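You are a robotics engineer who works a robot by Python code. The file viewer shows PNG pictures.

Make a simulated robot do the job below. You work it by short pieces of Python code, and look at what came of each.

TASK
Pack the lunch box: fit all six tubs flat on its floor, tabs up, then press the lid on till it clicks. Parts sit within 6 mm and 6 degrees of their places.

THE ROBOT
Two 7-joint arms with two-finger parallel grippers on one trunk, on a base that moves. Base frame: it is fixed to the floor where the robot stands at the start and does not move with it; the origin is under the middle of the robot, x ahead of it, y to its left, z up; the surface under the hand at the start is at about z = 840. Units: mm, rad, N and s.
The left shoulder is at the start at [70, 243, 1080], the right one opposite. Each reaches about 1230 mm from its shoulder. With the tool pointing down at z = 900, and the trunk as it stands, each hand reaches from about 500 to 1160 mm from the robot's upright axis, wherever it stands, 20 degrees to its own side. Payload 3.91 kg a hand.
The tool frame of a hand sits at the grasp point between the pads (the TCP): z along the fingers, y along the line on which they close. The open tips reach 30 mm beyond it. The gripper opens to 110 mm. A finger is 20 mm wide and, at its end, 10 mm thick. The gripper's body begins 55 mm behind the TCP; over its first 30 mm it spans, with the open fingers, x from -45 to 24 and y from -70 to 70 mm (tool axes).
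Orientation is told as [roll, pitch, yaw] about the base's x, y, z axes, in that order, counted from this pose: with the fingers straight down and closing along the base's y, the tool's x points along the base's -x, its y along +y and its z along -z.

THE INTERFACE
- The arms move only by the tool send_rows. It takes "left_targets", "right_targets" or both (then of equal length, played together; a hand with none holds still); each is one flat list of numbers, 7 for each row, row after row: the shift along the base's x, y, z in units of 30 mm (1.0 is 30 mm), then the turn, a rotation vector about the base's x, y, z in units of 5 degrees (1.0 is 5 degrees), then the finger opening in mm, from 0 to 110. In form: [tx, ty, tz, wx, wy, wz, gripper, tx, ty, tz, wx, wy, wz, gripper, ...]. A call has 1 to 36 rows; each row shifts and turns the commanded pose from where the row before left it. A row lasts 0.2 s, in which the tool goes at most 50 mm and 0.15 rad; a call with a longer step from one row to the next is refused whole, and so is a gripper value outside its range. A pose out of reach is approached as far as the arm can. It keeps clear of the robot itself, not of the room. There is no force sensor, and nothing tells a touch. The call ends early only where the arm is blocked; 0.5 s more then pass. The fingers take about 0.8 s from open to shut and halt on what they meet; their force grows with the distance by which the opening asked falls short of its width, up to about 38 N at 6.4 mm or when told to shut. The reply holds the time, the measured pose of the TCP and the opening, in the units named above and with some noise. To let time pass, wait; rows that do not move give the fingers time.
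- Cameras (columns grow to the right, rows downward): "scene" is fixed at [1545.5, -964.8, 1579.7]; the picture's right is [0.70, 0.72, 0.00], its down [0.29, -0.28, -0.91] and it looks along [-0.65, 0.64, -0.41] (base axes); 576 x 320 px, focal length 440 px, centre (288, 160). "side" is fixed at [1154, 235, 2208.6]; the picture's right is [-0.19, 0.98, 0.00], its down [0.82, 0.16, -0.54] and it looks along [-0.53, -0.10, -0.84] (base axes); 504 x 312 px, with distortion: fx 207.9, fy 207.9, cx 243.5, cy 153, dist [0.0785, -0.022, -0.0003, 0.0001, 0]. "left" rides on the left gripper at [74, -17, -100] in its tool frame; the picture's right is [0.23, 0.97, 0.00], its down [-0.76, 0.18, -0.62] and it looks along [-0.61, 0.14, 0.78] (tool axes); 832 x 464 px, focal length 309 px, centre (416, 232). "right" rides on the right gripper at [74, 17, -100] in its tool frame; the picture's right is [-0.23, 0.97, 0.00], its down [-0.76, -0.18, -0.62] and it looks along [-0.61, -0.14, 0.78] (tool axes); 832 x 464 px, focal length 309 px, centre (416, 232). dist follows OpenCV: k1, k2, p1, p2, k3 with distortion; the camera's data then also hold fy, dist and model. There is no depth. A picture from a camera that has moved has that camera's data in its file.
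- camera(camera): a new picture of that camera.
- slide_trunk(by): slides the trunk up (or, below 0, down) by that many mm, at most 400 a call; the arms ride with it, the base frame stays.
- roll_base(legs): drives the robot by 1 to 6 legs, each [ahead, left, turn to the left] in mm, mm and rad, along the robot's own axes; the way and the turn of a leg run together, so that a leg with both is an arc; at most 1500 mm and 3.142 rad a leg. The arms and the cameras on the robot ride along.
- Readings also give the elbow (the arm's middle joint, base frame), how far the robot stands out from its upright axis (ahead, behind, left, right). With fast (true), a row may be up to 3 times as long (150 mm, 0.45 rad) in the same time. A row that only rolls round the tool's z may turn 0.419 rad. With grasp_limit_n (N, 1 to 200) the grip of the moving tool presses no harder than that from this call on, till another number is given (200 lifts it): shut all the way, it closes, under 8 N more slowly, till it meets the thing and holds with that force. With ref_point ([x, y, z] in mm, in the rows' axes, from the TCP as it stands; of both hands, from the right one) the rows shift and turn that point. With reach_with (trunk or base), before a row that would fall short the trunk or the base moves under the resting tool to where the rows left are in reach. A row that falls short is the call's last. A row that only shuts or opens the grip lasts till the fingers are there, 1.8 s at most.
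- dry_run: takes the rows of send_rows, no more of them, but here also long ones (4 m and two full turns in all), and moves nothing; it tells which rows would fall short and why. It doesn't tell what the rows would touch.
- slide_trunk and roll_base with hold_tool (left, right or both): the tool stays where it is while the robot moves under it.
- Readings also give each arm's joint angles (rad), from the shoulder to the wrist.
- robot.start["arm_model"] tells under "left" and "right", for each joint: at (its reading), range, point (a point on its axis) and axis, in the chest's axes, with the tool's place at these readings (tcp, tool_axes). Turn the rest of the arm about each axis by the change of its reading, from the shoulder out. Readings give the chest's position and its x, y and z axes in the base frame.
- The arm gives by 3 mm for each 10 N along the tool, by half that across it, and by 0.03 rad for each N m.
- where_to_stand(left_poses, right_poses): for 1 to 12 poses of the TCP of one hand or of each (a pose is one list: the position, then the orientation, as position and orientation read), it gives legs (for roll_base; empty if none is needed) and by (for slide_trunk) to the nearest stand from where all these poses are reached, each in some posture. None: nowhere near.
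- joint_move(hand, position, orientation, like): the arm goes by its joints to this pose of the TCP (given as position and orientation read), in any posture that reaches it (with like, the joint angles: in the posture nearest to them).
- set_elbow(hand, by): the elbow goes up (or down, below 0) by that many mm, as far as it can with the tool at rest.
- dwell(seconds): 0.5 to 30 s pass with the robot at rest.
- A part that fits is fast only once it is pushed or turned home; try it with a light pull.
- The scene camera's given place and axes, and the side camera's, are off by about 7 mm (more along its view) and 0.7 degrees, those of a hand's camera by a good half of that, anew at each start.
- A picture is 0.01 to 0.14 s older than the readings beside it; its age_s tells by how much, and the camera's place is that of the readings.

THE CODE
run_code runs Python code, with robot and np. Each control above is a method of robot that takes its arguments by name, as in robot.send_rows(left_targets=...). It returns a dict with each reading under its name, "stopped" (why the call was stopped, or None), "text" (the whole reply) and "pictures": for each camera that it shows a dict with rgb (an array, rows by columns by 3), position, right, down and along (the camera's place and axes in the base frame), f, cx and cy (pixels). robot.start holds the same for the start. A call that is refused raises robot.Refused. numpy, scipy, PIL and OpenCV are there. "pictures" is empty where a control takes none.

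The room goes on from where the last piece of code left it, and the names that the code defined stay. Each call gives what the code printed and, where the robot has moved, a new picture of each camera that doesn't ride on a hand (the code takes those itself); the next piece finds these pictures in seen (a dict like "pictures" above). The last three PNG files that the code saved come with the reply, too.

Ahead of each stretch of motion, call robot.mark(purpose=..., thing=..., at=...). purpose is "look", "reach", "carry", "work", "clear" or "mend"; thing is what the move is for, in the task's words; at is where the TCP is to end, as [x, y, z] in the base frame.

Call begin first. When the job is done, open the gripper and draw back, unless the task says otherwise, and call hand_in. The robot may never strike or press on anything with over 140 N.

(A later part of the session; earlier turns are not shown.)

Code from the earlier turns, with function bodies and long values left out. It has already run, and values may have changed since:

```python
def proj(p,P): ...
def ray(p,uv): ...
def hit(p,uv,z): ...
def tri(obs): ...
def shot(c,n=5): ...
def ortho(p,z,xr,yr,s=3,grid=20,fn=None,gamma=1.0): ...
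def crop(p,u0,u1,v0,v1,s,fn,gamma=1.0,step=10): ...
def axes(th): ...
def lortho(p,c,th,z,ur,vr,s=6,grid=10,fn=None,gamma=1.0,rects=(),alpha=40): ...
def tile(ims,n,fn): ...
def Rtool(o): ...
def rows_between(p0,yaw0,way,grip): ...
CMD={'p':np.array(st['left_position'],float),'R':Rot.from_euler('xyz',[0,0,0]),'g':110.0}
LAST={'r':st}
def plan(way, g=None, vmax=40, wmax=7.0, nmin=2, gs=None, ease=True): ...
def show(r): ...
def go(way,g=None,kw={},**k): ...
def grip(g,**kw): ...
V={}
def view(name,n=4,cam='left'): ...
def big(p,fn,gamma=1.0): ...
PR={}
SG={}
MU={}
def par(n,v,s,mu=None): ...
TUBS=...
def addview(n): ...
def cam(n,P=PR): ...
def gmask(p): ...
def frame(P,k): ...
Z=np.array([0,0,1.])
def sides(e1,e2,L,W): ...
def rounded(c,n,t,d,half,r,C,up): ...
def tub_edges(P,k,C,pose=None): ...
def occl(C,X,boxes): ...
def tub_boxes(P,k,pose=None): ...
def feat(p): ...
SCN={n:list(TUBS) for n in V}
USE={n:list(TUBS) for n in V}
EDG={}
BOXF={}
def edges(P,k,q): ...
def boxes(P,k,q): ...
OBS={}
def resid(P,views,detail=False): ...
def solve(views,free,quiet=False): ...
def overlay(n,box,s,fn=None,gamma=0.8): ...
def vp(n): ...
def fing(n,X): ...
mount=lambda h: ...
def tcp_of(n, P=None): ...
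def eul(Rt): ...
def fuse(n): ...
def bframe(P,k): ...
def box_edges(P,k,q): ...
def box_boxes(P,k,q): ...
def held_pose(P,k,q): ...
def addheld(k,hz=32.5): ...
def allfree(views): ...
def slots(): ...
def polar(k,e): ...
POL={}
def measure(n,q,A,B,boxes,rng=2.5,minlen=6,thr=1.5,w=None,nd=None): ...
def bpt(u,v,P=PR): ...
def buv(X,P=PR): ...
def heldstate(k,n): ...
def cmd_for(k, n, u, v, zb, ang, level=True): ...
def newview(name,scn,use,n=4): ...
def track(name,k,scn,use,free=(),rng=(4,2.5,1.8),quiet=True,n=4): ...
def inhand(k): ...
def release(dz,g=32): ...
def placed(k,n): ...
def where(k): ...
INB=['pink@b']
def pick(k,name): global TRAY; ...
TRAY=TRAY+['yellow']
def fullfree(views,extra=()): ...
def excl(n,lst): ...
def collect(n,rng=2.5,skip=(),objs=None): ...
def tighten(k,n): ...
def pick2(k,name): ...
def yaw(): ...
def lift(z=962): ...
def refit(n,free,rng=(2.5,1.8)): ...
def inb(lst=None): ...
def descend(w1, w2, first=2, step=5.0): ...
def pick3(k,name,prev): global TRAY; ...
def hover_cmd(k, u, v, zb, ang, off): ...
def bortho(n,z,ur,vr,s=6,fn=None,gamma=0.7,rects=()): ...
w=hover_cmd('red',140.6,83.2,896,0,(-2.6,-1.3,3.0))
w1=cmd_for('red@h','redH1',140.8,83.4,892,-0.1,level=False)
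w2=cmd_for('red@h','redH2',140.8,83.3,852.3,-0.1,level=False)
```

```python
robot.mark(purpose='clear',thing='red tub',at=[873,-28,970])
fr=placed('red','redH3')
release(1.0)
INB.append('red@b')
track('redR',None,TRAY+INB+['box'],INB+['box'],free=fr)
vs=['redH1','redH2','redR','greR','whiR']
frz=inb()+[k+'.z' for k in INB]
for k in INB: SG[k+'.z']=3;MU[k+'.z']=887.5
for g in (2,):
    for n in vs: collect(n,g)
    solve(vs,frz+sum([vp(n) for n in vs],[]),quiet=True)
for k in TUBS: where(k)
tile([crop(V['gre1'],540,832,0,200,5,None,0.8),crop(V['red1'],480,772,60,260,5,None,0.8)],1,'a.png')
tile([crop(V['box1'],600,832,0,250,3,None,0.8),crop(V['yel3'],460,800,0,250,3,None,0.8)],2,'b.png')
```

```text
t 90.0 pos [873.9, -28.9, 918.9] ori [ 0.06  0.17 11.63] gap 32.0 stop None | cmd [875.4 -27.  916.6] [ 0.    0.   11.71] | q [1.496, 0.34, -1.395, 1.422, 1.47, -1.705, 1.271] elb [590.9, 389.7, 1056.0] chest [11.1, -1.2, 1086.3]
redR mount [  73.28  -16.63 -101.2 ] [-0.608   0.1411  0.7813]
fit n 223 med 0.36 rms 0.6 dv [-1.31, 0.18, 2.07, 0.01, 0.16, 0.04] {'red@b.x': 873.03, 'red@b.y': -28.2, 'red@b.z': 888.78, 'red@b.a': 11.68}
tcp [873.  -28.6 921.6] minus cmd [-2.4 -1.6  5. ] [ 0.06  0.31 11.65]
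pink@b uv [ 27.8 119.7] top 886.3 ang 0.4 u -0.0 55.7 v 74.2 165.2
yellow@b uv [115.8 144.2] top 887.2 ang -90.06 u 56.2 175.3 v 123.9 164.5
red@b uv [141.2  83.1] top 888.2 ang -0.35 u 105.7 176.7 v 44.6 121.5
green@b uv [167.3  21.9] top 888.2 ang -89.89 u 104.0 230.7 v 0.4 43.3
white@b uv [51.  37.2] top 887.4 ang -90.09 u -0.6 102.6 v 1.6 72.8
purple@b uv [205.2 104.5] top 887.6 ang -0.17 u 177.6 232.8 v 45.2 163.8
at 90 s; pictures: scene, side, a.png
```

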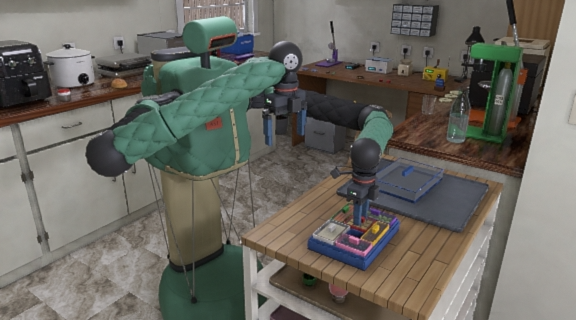

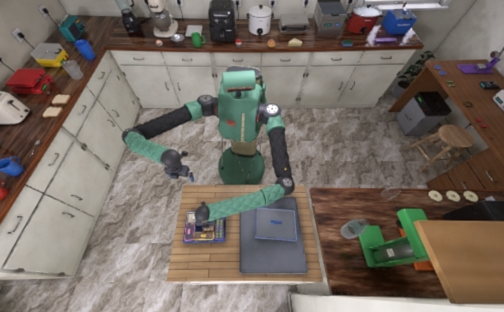

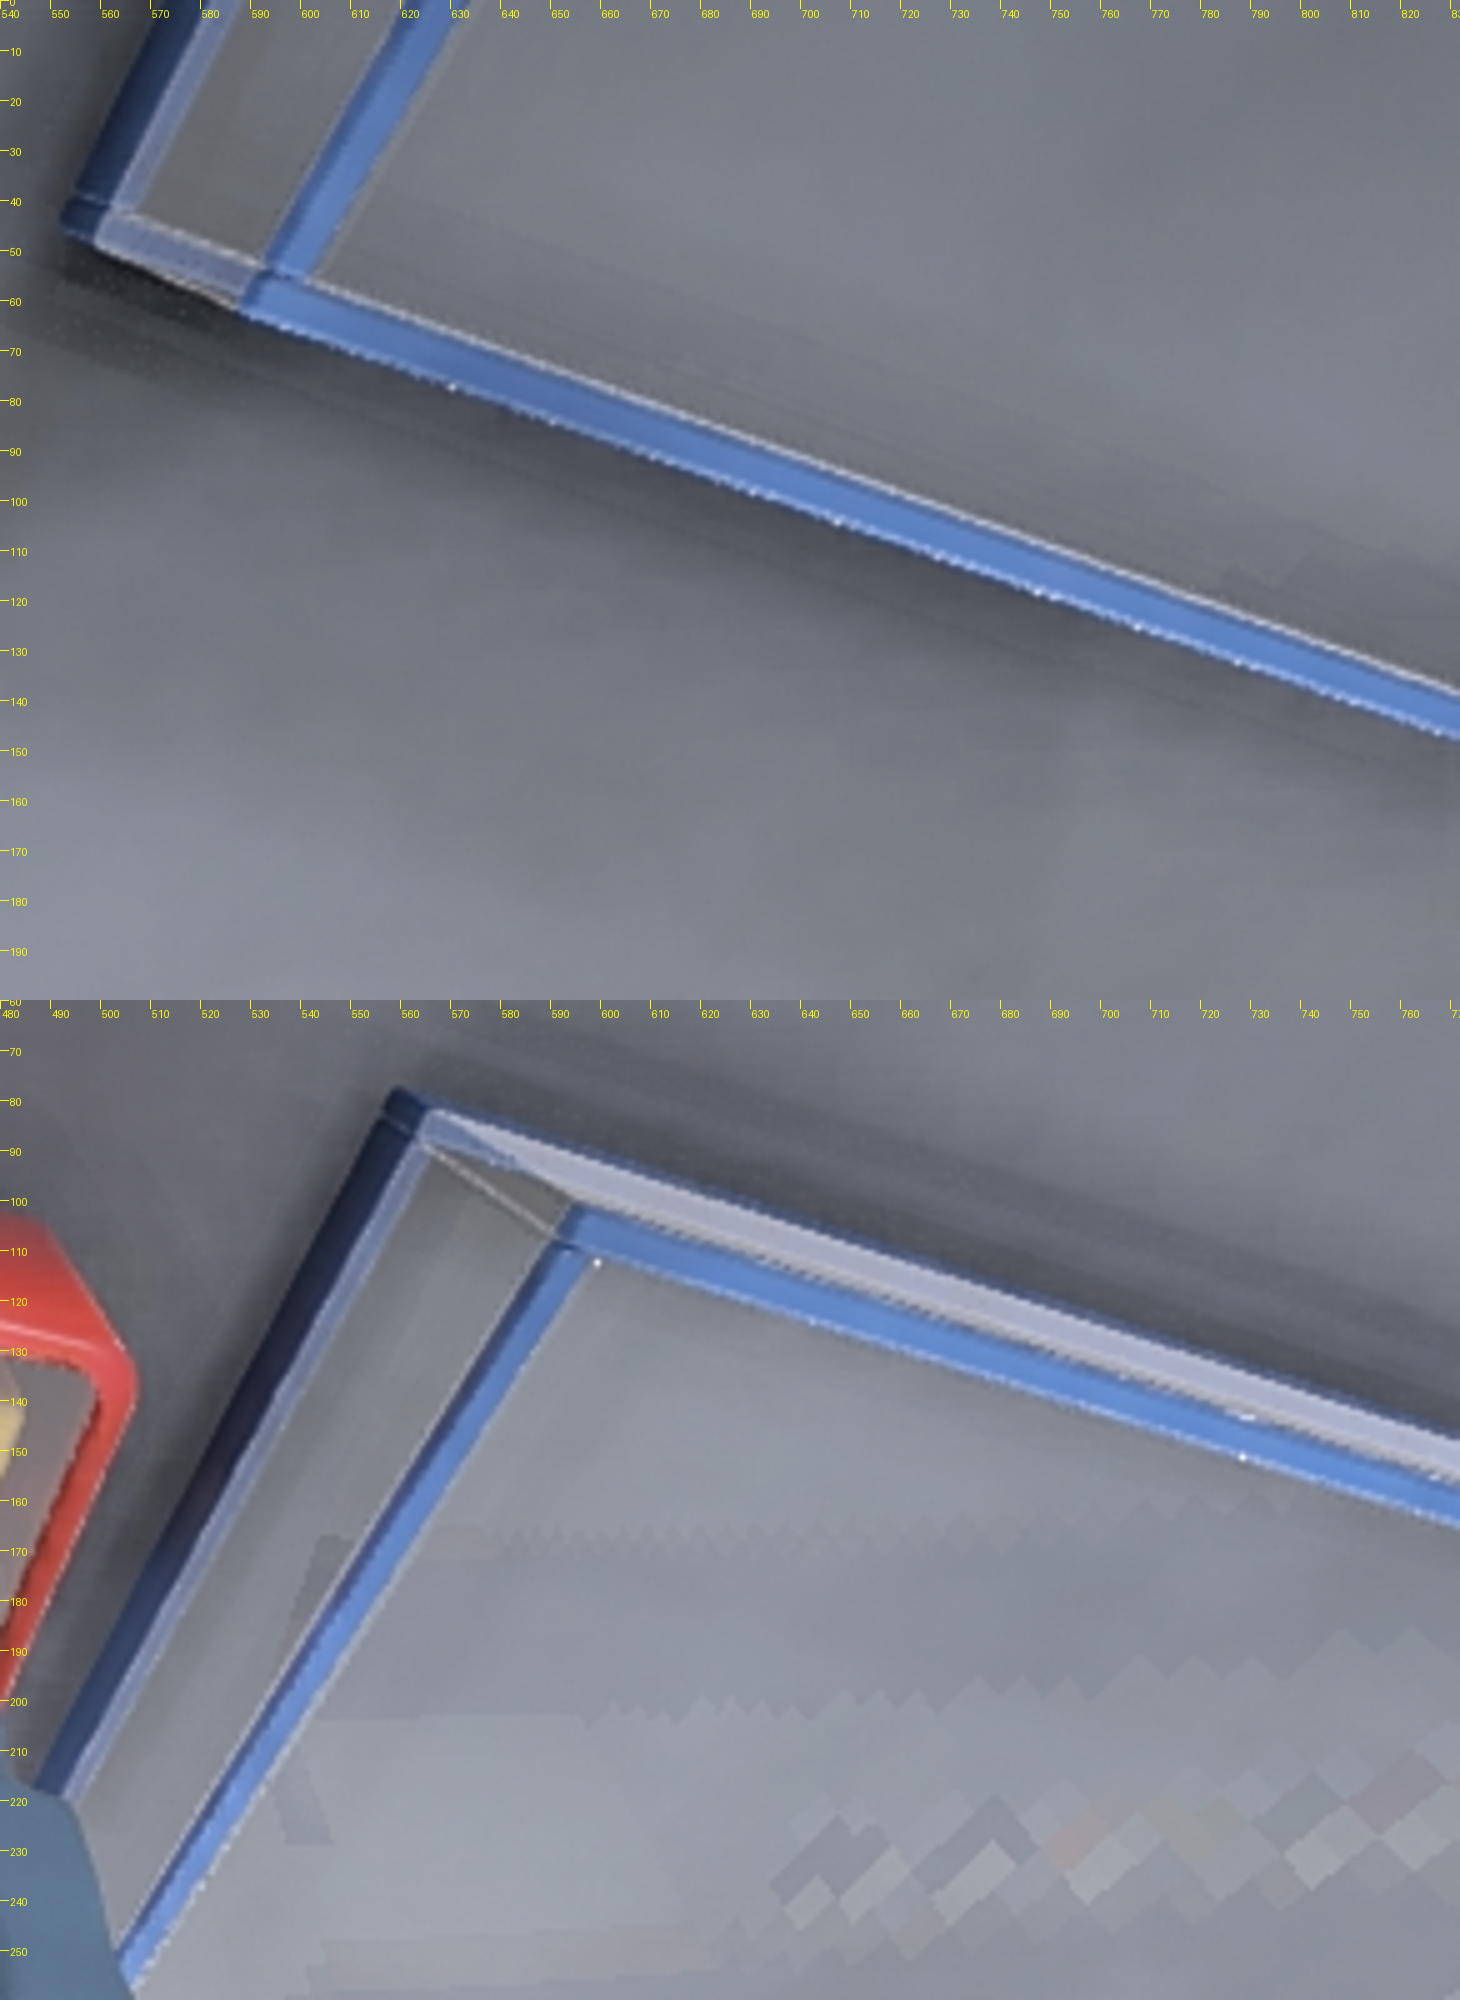

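```python
for k,v,s in [('x',786,10),('y',372,10),('a',96.2,3),('L',248,5),('W',180,5),('z',885,5),('bw',3.5,1),('bh',2.5,1),('H',41,3),('hl',70,5),('hw',14,3),('hh',17,4)]: par('lid.'+k,v,s)
def lid_pose(P,k,q):
    if k=='lid@h': return held_pose(P,k,q)
    c,e1,e2=frame(P,k); return c+Z*P[k+'.z'],e1,e2,Z
def lid_edges(P,k,q):
    C=q['position'];c,e1,e2,up=lid_pose(P,k,q);E={}
    for i,(n,t,d,half) in enumerate(sides(e1,e2,P['lid.L'],P['lid.W'])):
        vis=(C-c-n*d)@n; h=half-8
        co=c-up*(P['lid.bh'] if vis>0 else 0)
        E['out%d'%i]=(co+n*d-t*h,co+n*d+t*h,not(-3<vis<22))
        E['in%d'%i]=(c+n*(d-P['lid.bw'])-t*h,c+n*(d-P['lid.bw'])+t*h,vis>0)
        cb=c-up*P['lid.H']; E['bot%d'%i]=(cb+n*d-t*h,cb+n*d+t*h,vis>15)
    for i,(n,t,d,half) in enumerate(sides(e1,e2,P['lid.hl'],P['lid.hw'])):
        vis=(C-c-n*d)@n
        E['tab%d'%i]=rounded(c+up*P['lid.hh'],n,t,d,half-3,2.0,C,up)+(vis<0,)
        E['tbb%d'%i]=(c+n*d-t*(half-3),c+n*d+t*(half-3),vis>10)
    return E
def lid_boxes(P,k,q):
    c,e1,e2,up=lid_pose(P,k,q); return [(c+up*P['lid.hh']/2,e1,e2,np.array([P['lid.hl']/2+1.5,P['lid.hw']/2+1.5,P['lid.hh']/2+1]))]
EDG['lid']=lid_edges;BOXF['lid']=lid_boxes
POL['lid']=lambda e: np.array([0,0,-1.])*(1 if e[:-1]=='in' else -1)
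LV=['s0','pink1','pink2','box1','yel3','red1','gre1']
for n in LV:
    if 'lid' not in USE[n]: USE[n]=USE[n]+['lid']
KEEP={n:[o for o in OBS[n] if o[0]!='lid'] for n in LV}
LP=[k for k in PR if k.startswith('lid.')]
for g in (7,4,2.5,1.8):
    for n in LV:
        collect(n,g,objs=['lid'])
    solve(LV,LP+(sum([vp(n) for n in ['yel3','red1','gre1']],[]) if g<3 else []),quiet=g>2)
for n in ['yel3','red1','gre1']: print(n,[float(round(PR[k],2)) for k in vp(n)])
for n in LV: USE[n]=['lid']
overlay('pink1',(420,832,0,300),3,'a.png');overlay('s0',(210,550,0,210),4,'b.png');overlay('red1',(480,832,60,300),4,'c.png')
```

```text
n 422 med|r| 0.17 rms 0.46
lid.x=783.63(0.07) lid.y=372.28(0.06) lid.a=96.96(0.03) lid.L=247.05(0.11) lid.W=179.33(0.14) lid.z=886.49(0.10) lid.bw=2.89(0.08) lid.bh=1.87(0.15) lid.H=42.28(0.21) lid.hl=66.13(0.40) lid.hw=11.19(0.19) lid.hh=20.98(0.17)
yel3 [0.89, 0.64, -0.2, 0.07, -0.02, -0.02]
red1 [-0.7, -0.48, -0.02, -0.07, -0.08, 0.02]
gre1 [0.65, -0.41, -0.17, -0.02, -0.02, 0.06]
at 90 s; pictures: a.png, b.png, c.png
```

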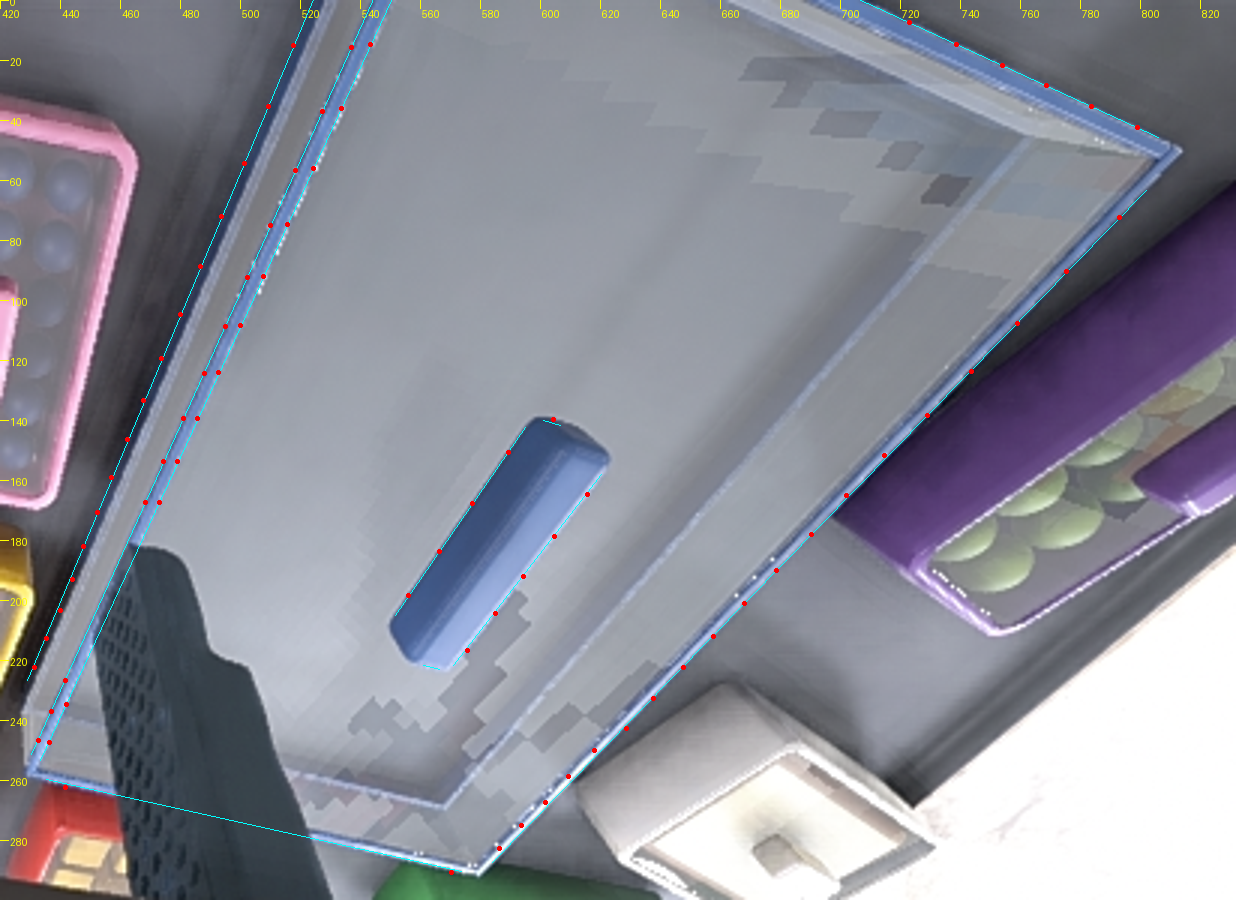

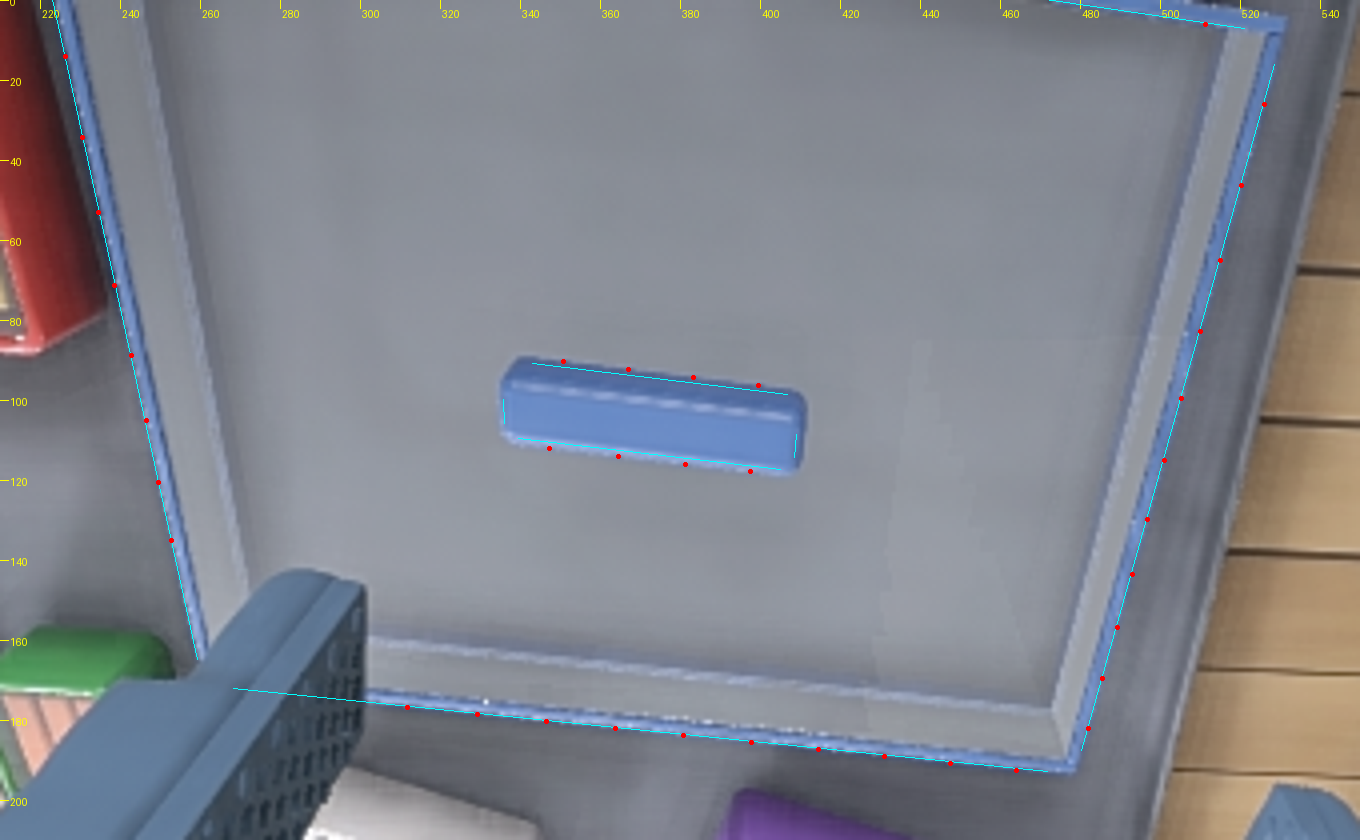

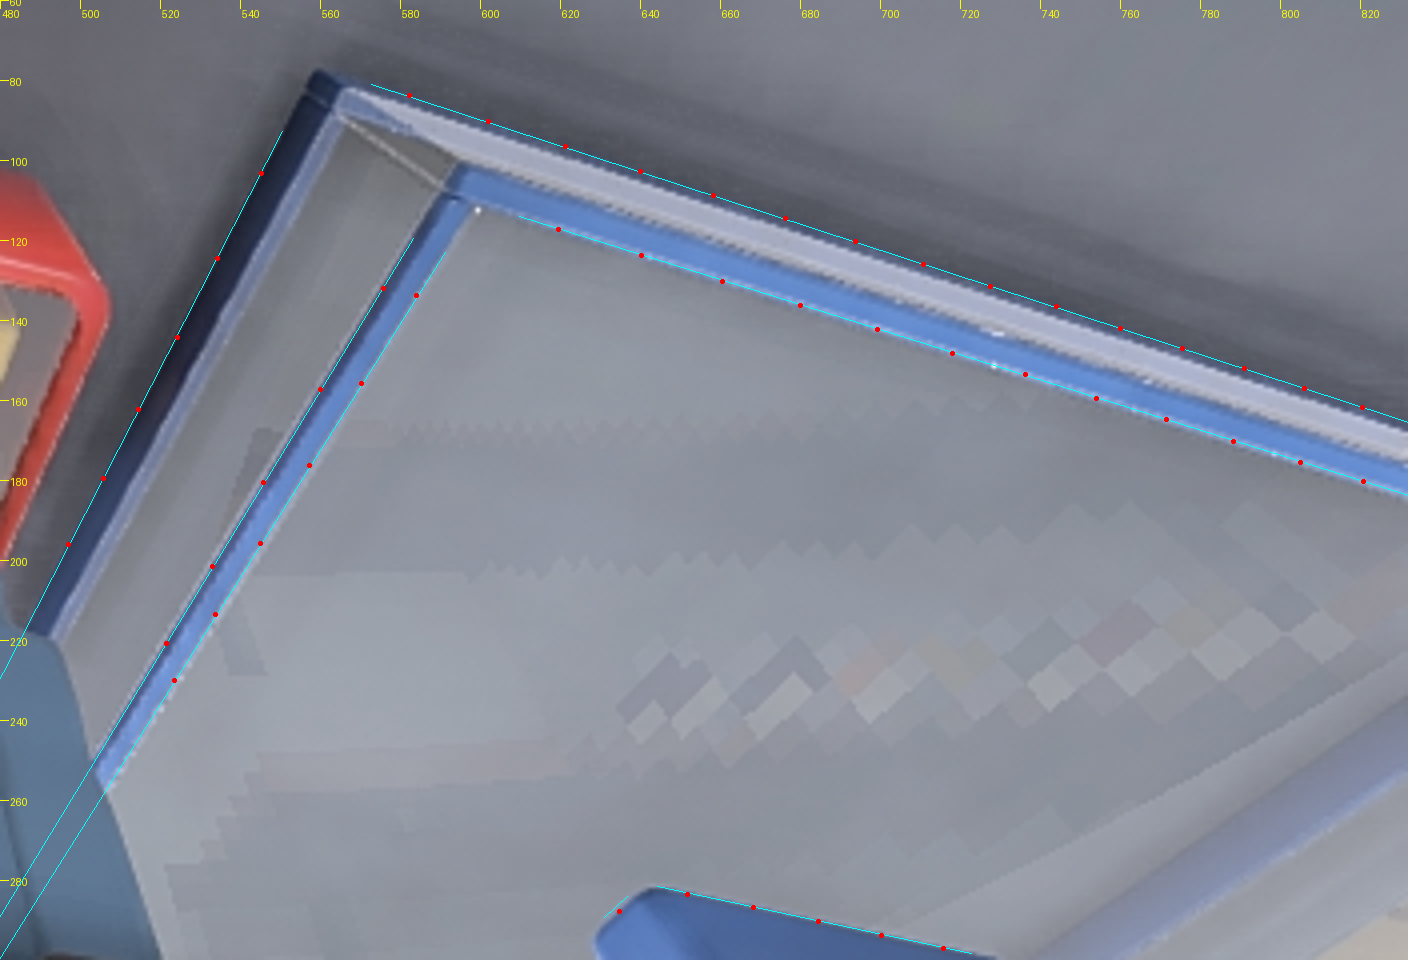

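```python
robot.mark(purpose='reach',thing='lid',at=[783.6,372,918])
x,y,z=CMD['p']
r=go([[x,y+2,958,11],[x-18,y+70,976,-4],[790,340,972,-77],[785,372,947,-83.05],[784.8,372.3,915.8,-83.05]],g=34)
for a in ['x','y','a','z']: MU['lid.'+a]=PR['lid.'+a]
SG['lid.hw']=2;MU['lid.hw']=13;SG['lid.hl']=2;MU['lid.hl']=68;SG['lid.hh']=1;MU['lid.hh']=20
track('lid1',None,['lid'],['lid'],free=['lid.hl','lid.hw','lid.hh'],rng=(6,4,2.5,1.8))
overlay('lid1',(0,832,0,340),2,'a.png')
```

```text
t 94.1 pos [783.5, 371.9, 918.8] ori [ 6.000e-02 -2.300e-01 -8.279e+01] gap 34.0 stop None | cmd [784.8 372.3 915.8] [  0.     0.   -83.05] | q [1.449, 1.012, -1.332, 1.775, 1.529, -1.707, -0.693] elb [389.7, 681.0, 1050.2] chest [12.2, 2.0, 1075.7]
lid1 mount [  72.97  -16.62 -101.41] [-0.605   0.1414  0.7836]
fit n 53 med 0.06 rms 0.13 dv [0.39, 0.92, -0.17, -0.03, 0.11, 0.0] {'lid.hl': 68.06, 'lid.hw': 15.14, 'lid.hh': 19.29}
tcp [784.  372.5 919.2] minus cmd [-0.8  0.2  3.4] [ -0.1   -0.16 -82.79]
at 94 s; pictures: scene, side, a.png
```

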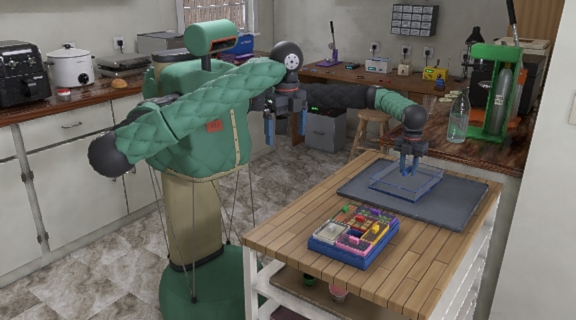

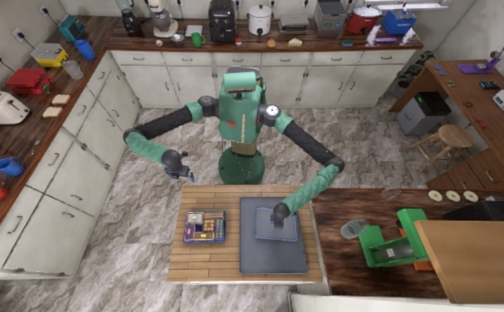

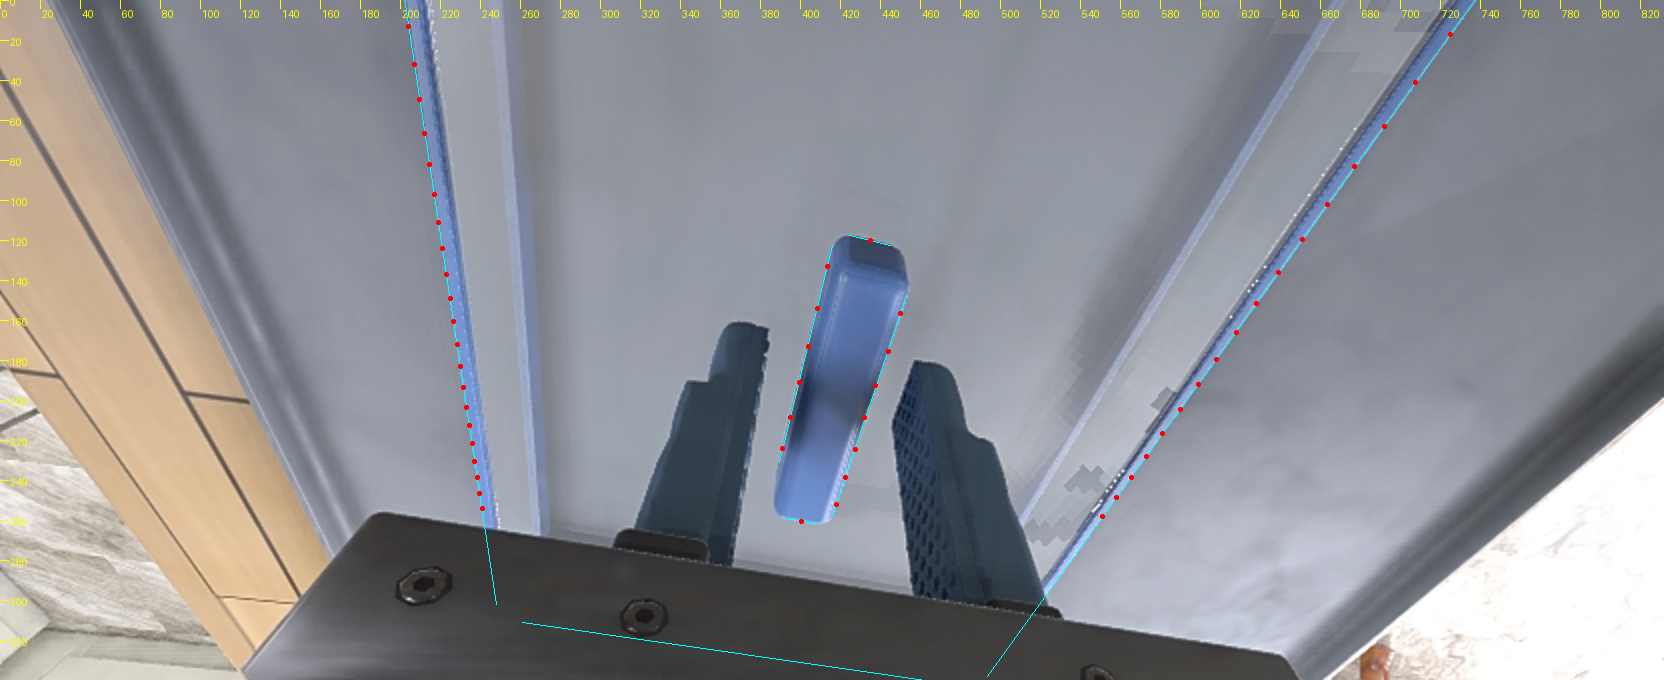

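```python
LV2=LV+['lid1']
for g in (3,2,1.8):
    for n in LV2: collect(n,g,objs=['lid'])
    solve(LV2,LP+sum([vp(n) for n in ['yel3','red1','gre1','lid1']],[]),quiet=g>1.9)
print([float(round(PR[k],2)) for k in vp('lid1')])
for d in resid(PR,LV2,True):
    if d[1]=='lid' and d[2][0]=='t': print(d)
c,_,_=frame(PR,'lid'); t,Rt=tcp_of('lid1',PR); h=Rt.T@(c+Z*PR['lid.z']-t); print('before grip',h.round(2),eul(Rt).round(2))
grip(0)
fr=addheld('lid@h',hz=h[2]); EDG['lid@h']=lid_edges;BOXF['lid@h']=lid_boxes
newview('lid2',['lid@h'],['lid@h'])
PR['lid@h.hx']=MU['lid@h.hx']=h[0];SG['lid@h.hx']=1;SG['lid@h.hz']=1;PR['lid@h.hy']=MU['lid@h.hy']=0.3;SG['lid@h.ry']=0.3;SG['lid@h.rx']=0.3
for g in (4,2.5,1.8):
    collect('lid2',g); solve(['lid2'],fr,quiet=True)
print({j:round(float(PR[j]),2) for j in fr})
robot.mark(purpose='carry',thing='lid',at=[877.5,-53,942])
print(lift(975))
newview('lid3',['lid@h'],['lid@h'])
fr=inhand('lid@h')
for g in (4,2.5,1.8):
    collect('lid3',g); solve(['lid3'],fr,quiet=True)
print({j:round(float(PR[j]),2) for j in fr})
overlay('lid3',(0,832,0,340),2,'a.png')
```

```text
n 463 med|r| 0.16 rms 0.41
lid.x=783.62(0.06) lid.y=372.22(0.06) lid.a=96.96(0.02) lid.L=247.09(0.11) lid.W=179.36(0.14) lid.z=886.45(0.10) lid.bw=2.95(0.08) lid.bh=1.74(0.15) lid.H=42.16(0.21) lid.hl=68.09(0.25) lid.hw=14.93(0.12) lid.hh=19.35(0.13)
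[0.33, 0.86, -0.2, -0.03, 0.1, 0.0]
('s0', 'lid', 'tab0', [0.8])
('s0', 'lid', 'tab1', [-0.2])
('s0', 'lid', 'tbb2', [0.6, 0.6, 0.6, 0.6])
('s0', 'lid', 'tab3', [0.1, 0.1, 0.2, 0.1])
('pink1', 'lid', 'tbb0', [-0.3])
('pink1', 'lid', 'tab1', [-0.1])
('pink1', 'lid', 'tbb2', [1.7, 1.8, 1.9, 2.0])
('pink1', 'lid', 'tab3', [0.2, -0.2, -0.2, -0.3, -0.3])
('pink2', 'lid', 'tbb0', [-1.4])
('pink2', 'lid', 'tab1', [-0.1])
('pink2', 'lid', 'tab3', [1.1, 0.7, 0.6, 0.3, 0.5, -1.0])
('yel3', 'lid', 'tab3', [-0.0, 0.0, -0.1, -0.2, -0.3, -0.5])
('red1', 'lid', 'tab0', [0.5])
('red1', 'lid', 'tab3', [0.3, -0.1, -0.1, -0.6, -0.3])
('lid1', 'lid', 'tbb0', [-0.1])
('lid1', 'lid', 'tab1', [0.0])
('lid1', 'lid', 'tbb2', [-0.4, -0.3, -0.2, -0.2, -0.4, -0.4])
('lid1', 'lid', 'tab3', [0.4, 0.2, 0.2, -0.4, -0.2, 0.1, 0.2])
before grip [-0.05 -0.34 32.73] [ -0.09  -0.16 -82.79]
t 94.9 pos [783.1, 372.3, 919.1] ori [  0.    -0.17 -83.25] gap 15.0 stop None | cmd [784.8 372.3 915.8] [  0.     0.   -83.05] | q [1.447, 1.012, -1.33, 1.773, 1.529, -1.707, -0.703] elb [386.4, 682.6, 1046.0] chest [10.3, 0.9, 1076.4]
lid2 mount [  73.25  -17.38 -101.62] [-0.6072  0.1419  0.7818]
{'lid@h.hx': -0.7, 'lid@h.hy': 0.35, 'lid@h.hz': 32.9, 'lid@h.rx': 0.05, 'lid@h.ry': 0.2, 'lid@h.rz': -0.24}
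t 96.9 pos [782.7, 370.2, 976.8] ori [-6.000e-02 -1.700e-01 -8.325e+01] gap 15.0 stop None | cmd [784.8 372.3 975. ] [  0.     0.   -83.05] | q [1.504, 1.0, -1.3, 1.763, 1.573, -1.778, -0.696] elb [393.0, 673.4, 1068.0] chest [11.0, 0.9, 1078.3]
True
lid3 mount [  75.63  -15.48 -101.41] [-0.6081  0.1411  0.7811]
{'lid@h.hx': -0.74, 'lid@h.hy': 0.32, 'lid@h.hz': 32.96, 'lid@h.rx': 0.06, 'lid@h.ry': 0.24, 'lid@h.rz': -0.2}
at 97 s; pictures: scene, side, a.png
```

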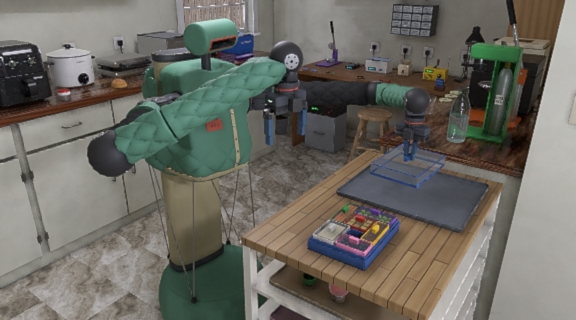

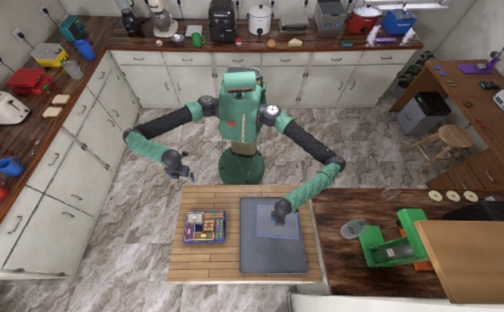

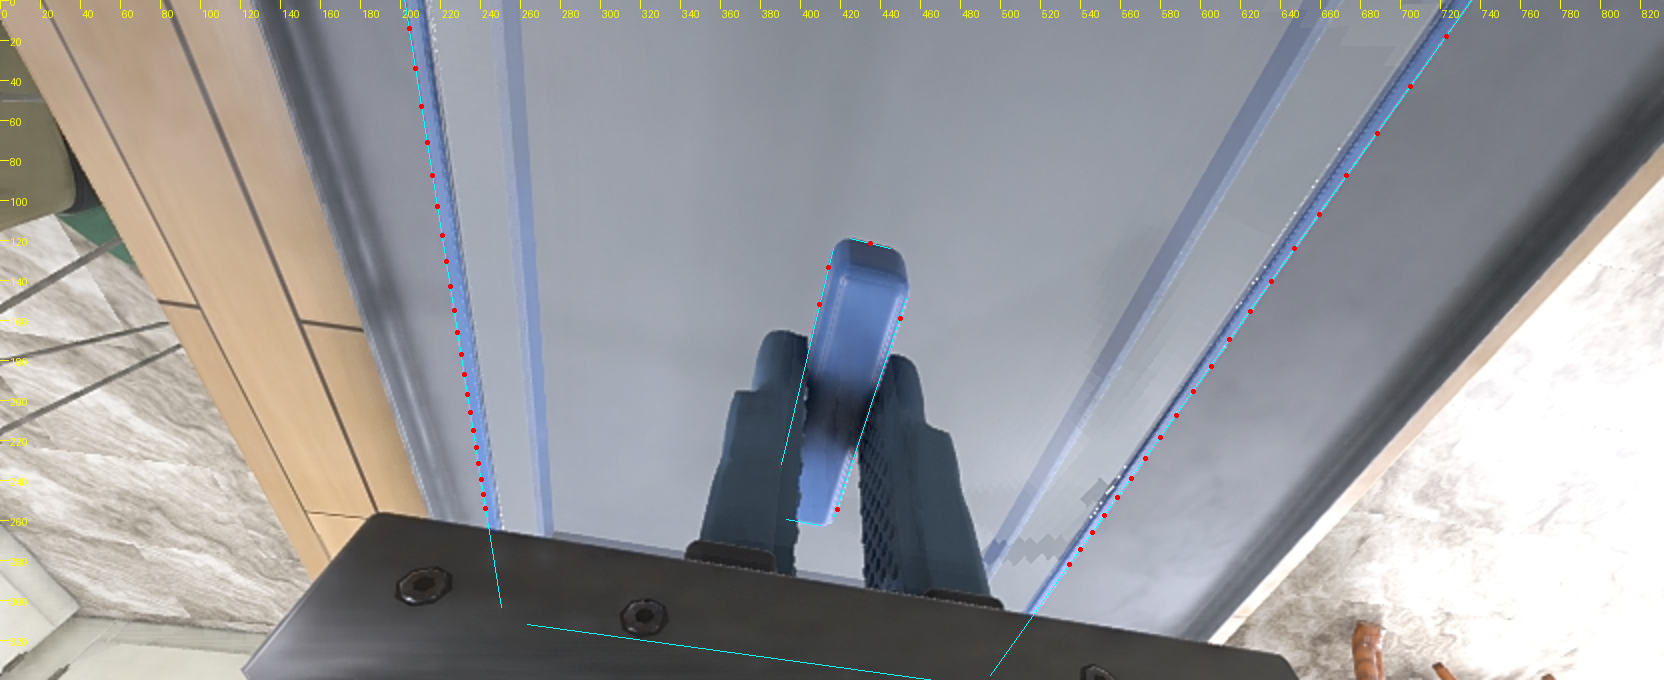

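```python
def rview(name,scn,use):
    p=shot('right',6); r=LAST['r']; p['t']=np.array(r['right_position']);p['o']=np.array(r['right_orientation']);p['gap']=110;p['hand']='R';p['name']=name
    V[name]=p;addview(name);SCN[name]=scn;USE[name]=use
    for a in 'xyz': SG[name+'.p'+a]=1.5;SG[name+'.r'+a]=0.15
    return p
rview('rP',INB+['box'],INB+['box'])
for g in (3,2,1.5):
    collect('rP',g);solve(['rP'],vp('rP'),quiet=g>1.6)
print([float(round(PR[k],2)) for k in vp('rP')])
crop(V['rP'],410,650,40,250,6,'b.png',0.8)
a=PR['box.a']-90+PR['lid@h.rz'];Rt=Rtool([0,0,np.radians(a)])
t=bpt(PR['box.W']/2,PR['box.L']/2)+Z*(894+PR['lid.H'])-Rt@np.array([PR['lid@h.h'+c] for c in 'xyz'])-np.array([-1.8,-0.8,3.5])
w=list(t)+[a];print(np.round(w,2))
x,y,z=CMD['p']
r=go([[x+8,y-45,1002,-82.5],[w[0]-3,w[1]+18,997,w[3]],w],vmax=35)
newview('lidH1',INB+['box','lid@h'],INB+['box','lid@h']);rview('rH1',INB+['box'],['box','lid@h'])
big(V['lidH1'],'a.png',0.9);crop(V['rH1'],410,680,30,270,5,'c.png',0.8)
```

```text
n 78 med|r| 0.18 rms 0.35

[-1.18, -1.36, 2.13, 0.05, -0.02, 0.02]
[878.88 -51.52 965.62 -78.11]
t 100.5 pos [877.6, -57.5, 968.3] ori [ 6.000e-02 -1.700e-01 -7.844e+01] gap 15.0 stop None | cmd [878.9 -51.5 965.6] [  0.     0.   -78.11] | q [1.534, 0.288, -1.367, 1.375, 1.491, -1.745, -0.293] elb [600.7, 363.5, 1084.6] chest [11.4, -2.9, 1091.7]
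lidH1 mount [  75.24  -17.41 -102.64] [-0.6062  0.141   0.7828]
at 101 s; pictures: scene, side, b.png, a.png, c.png
```

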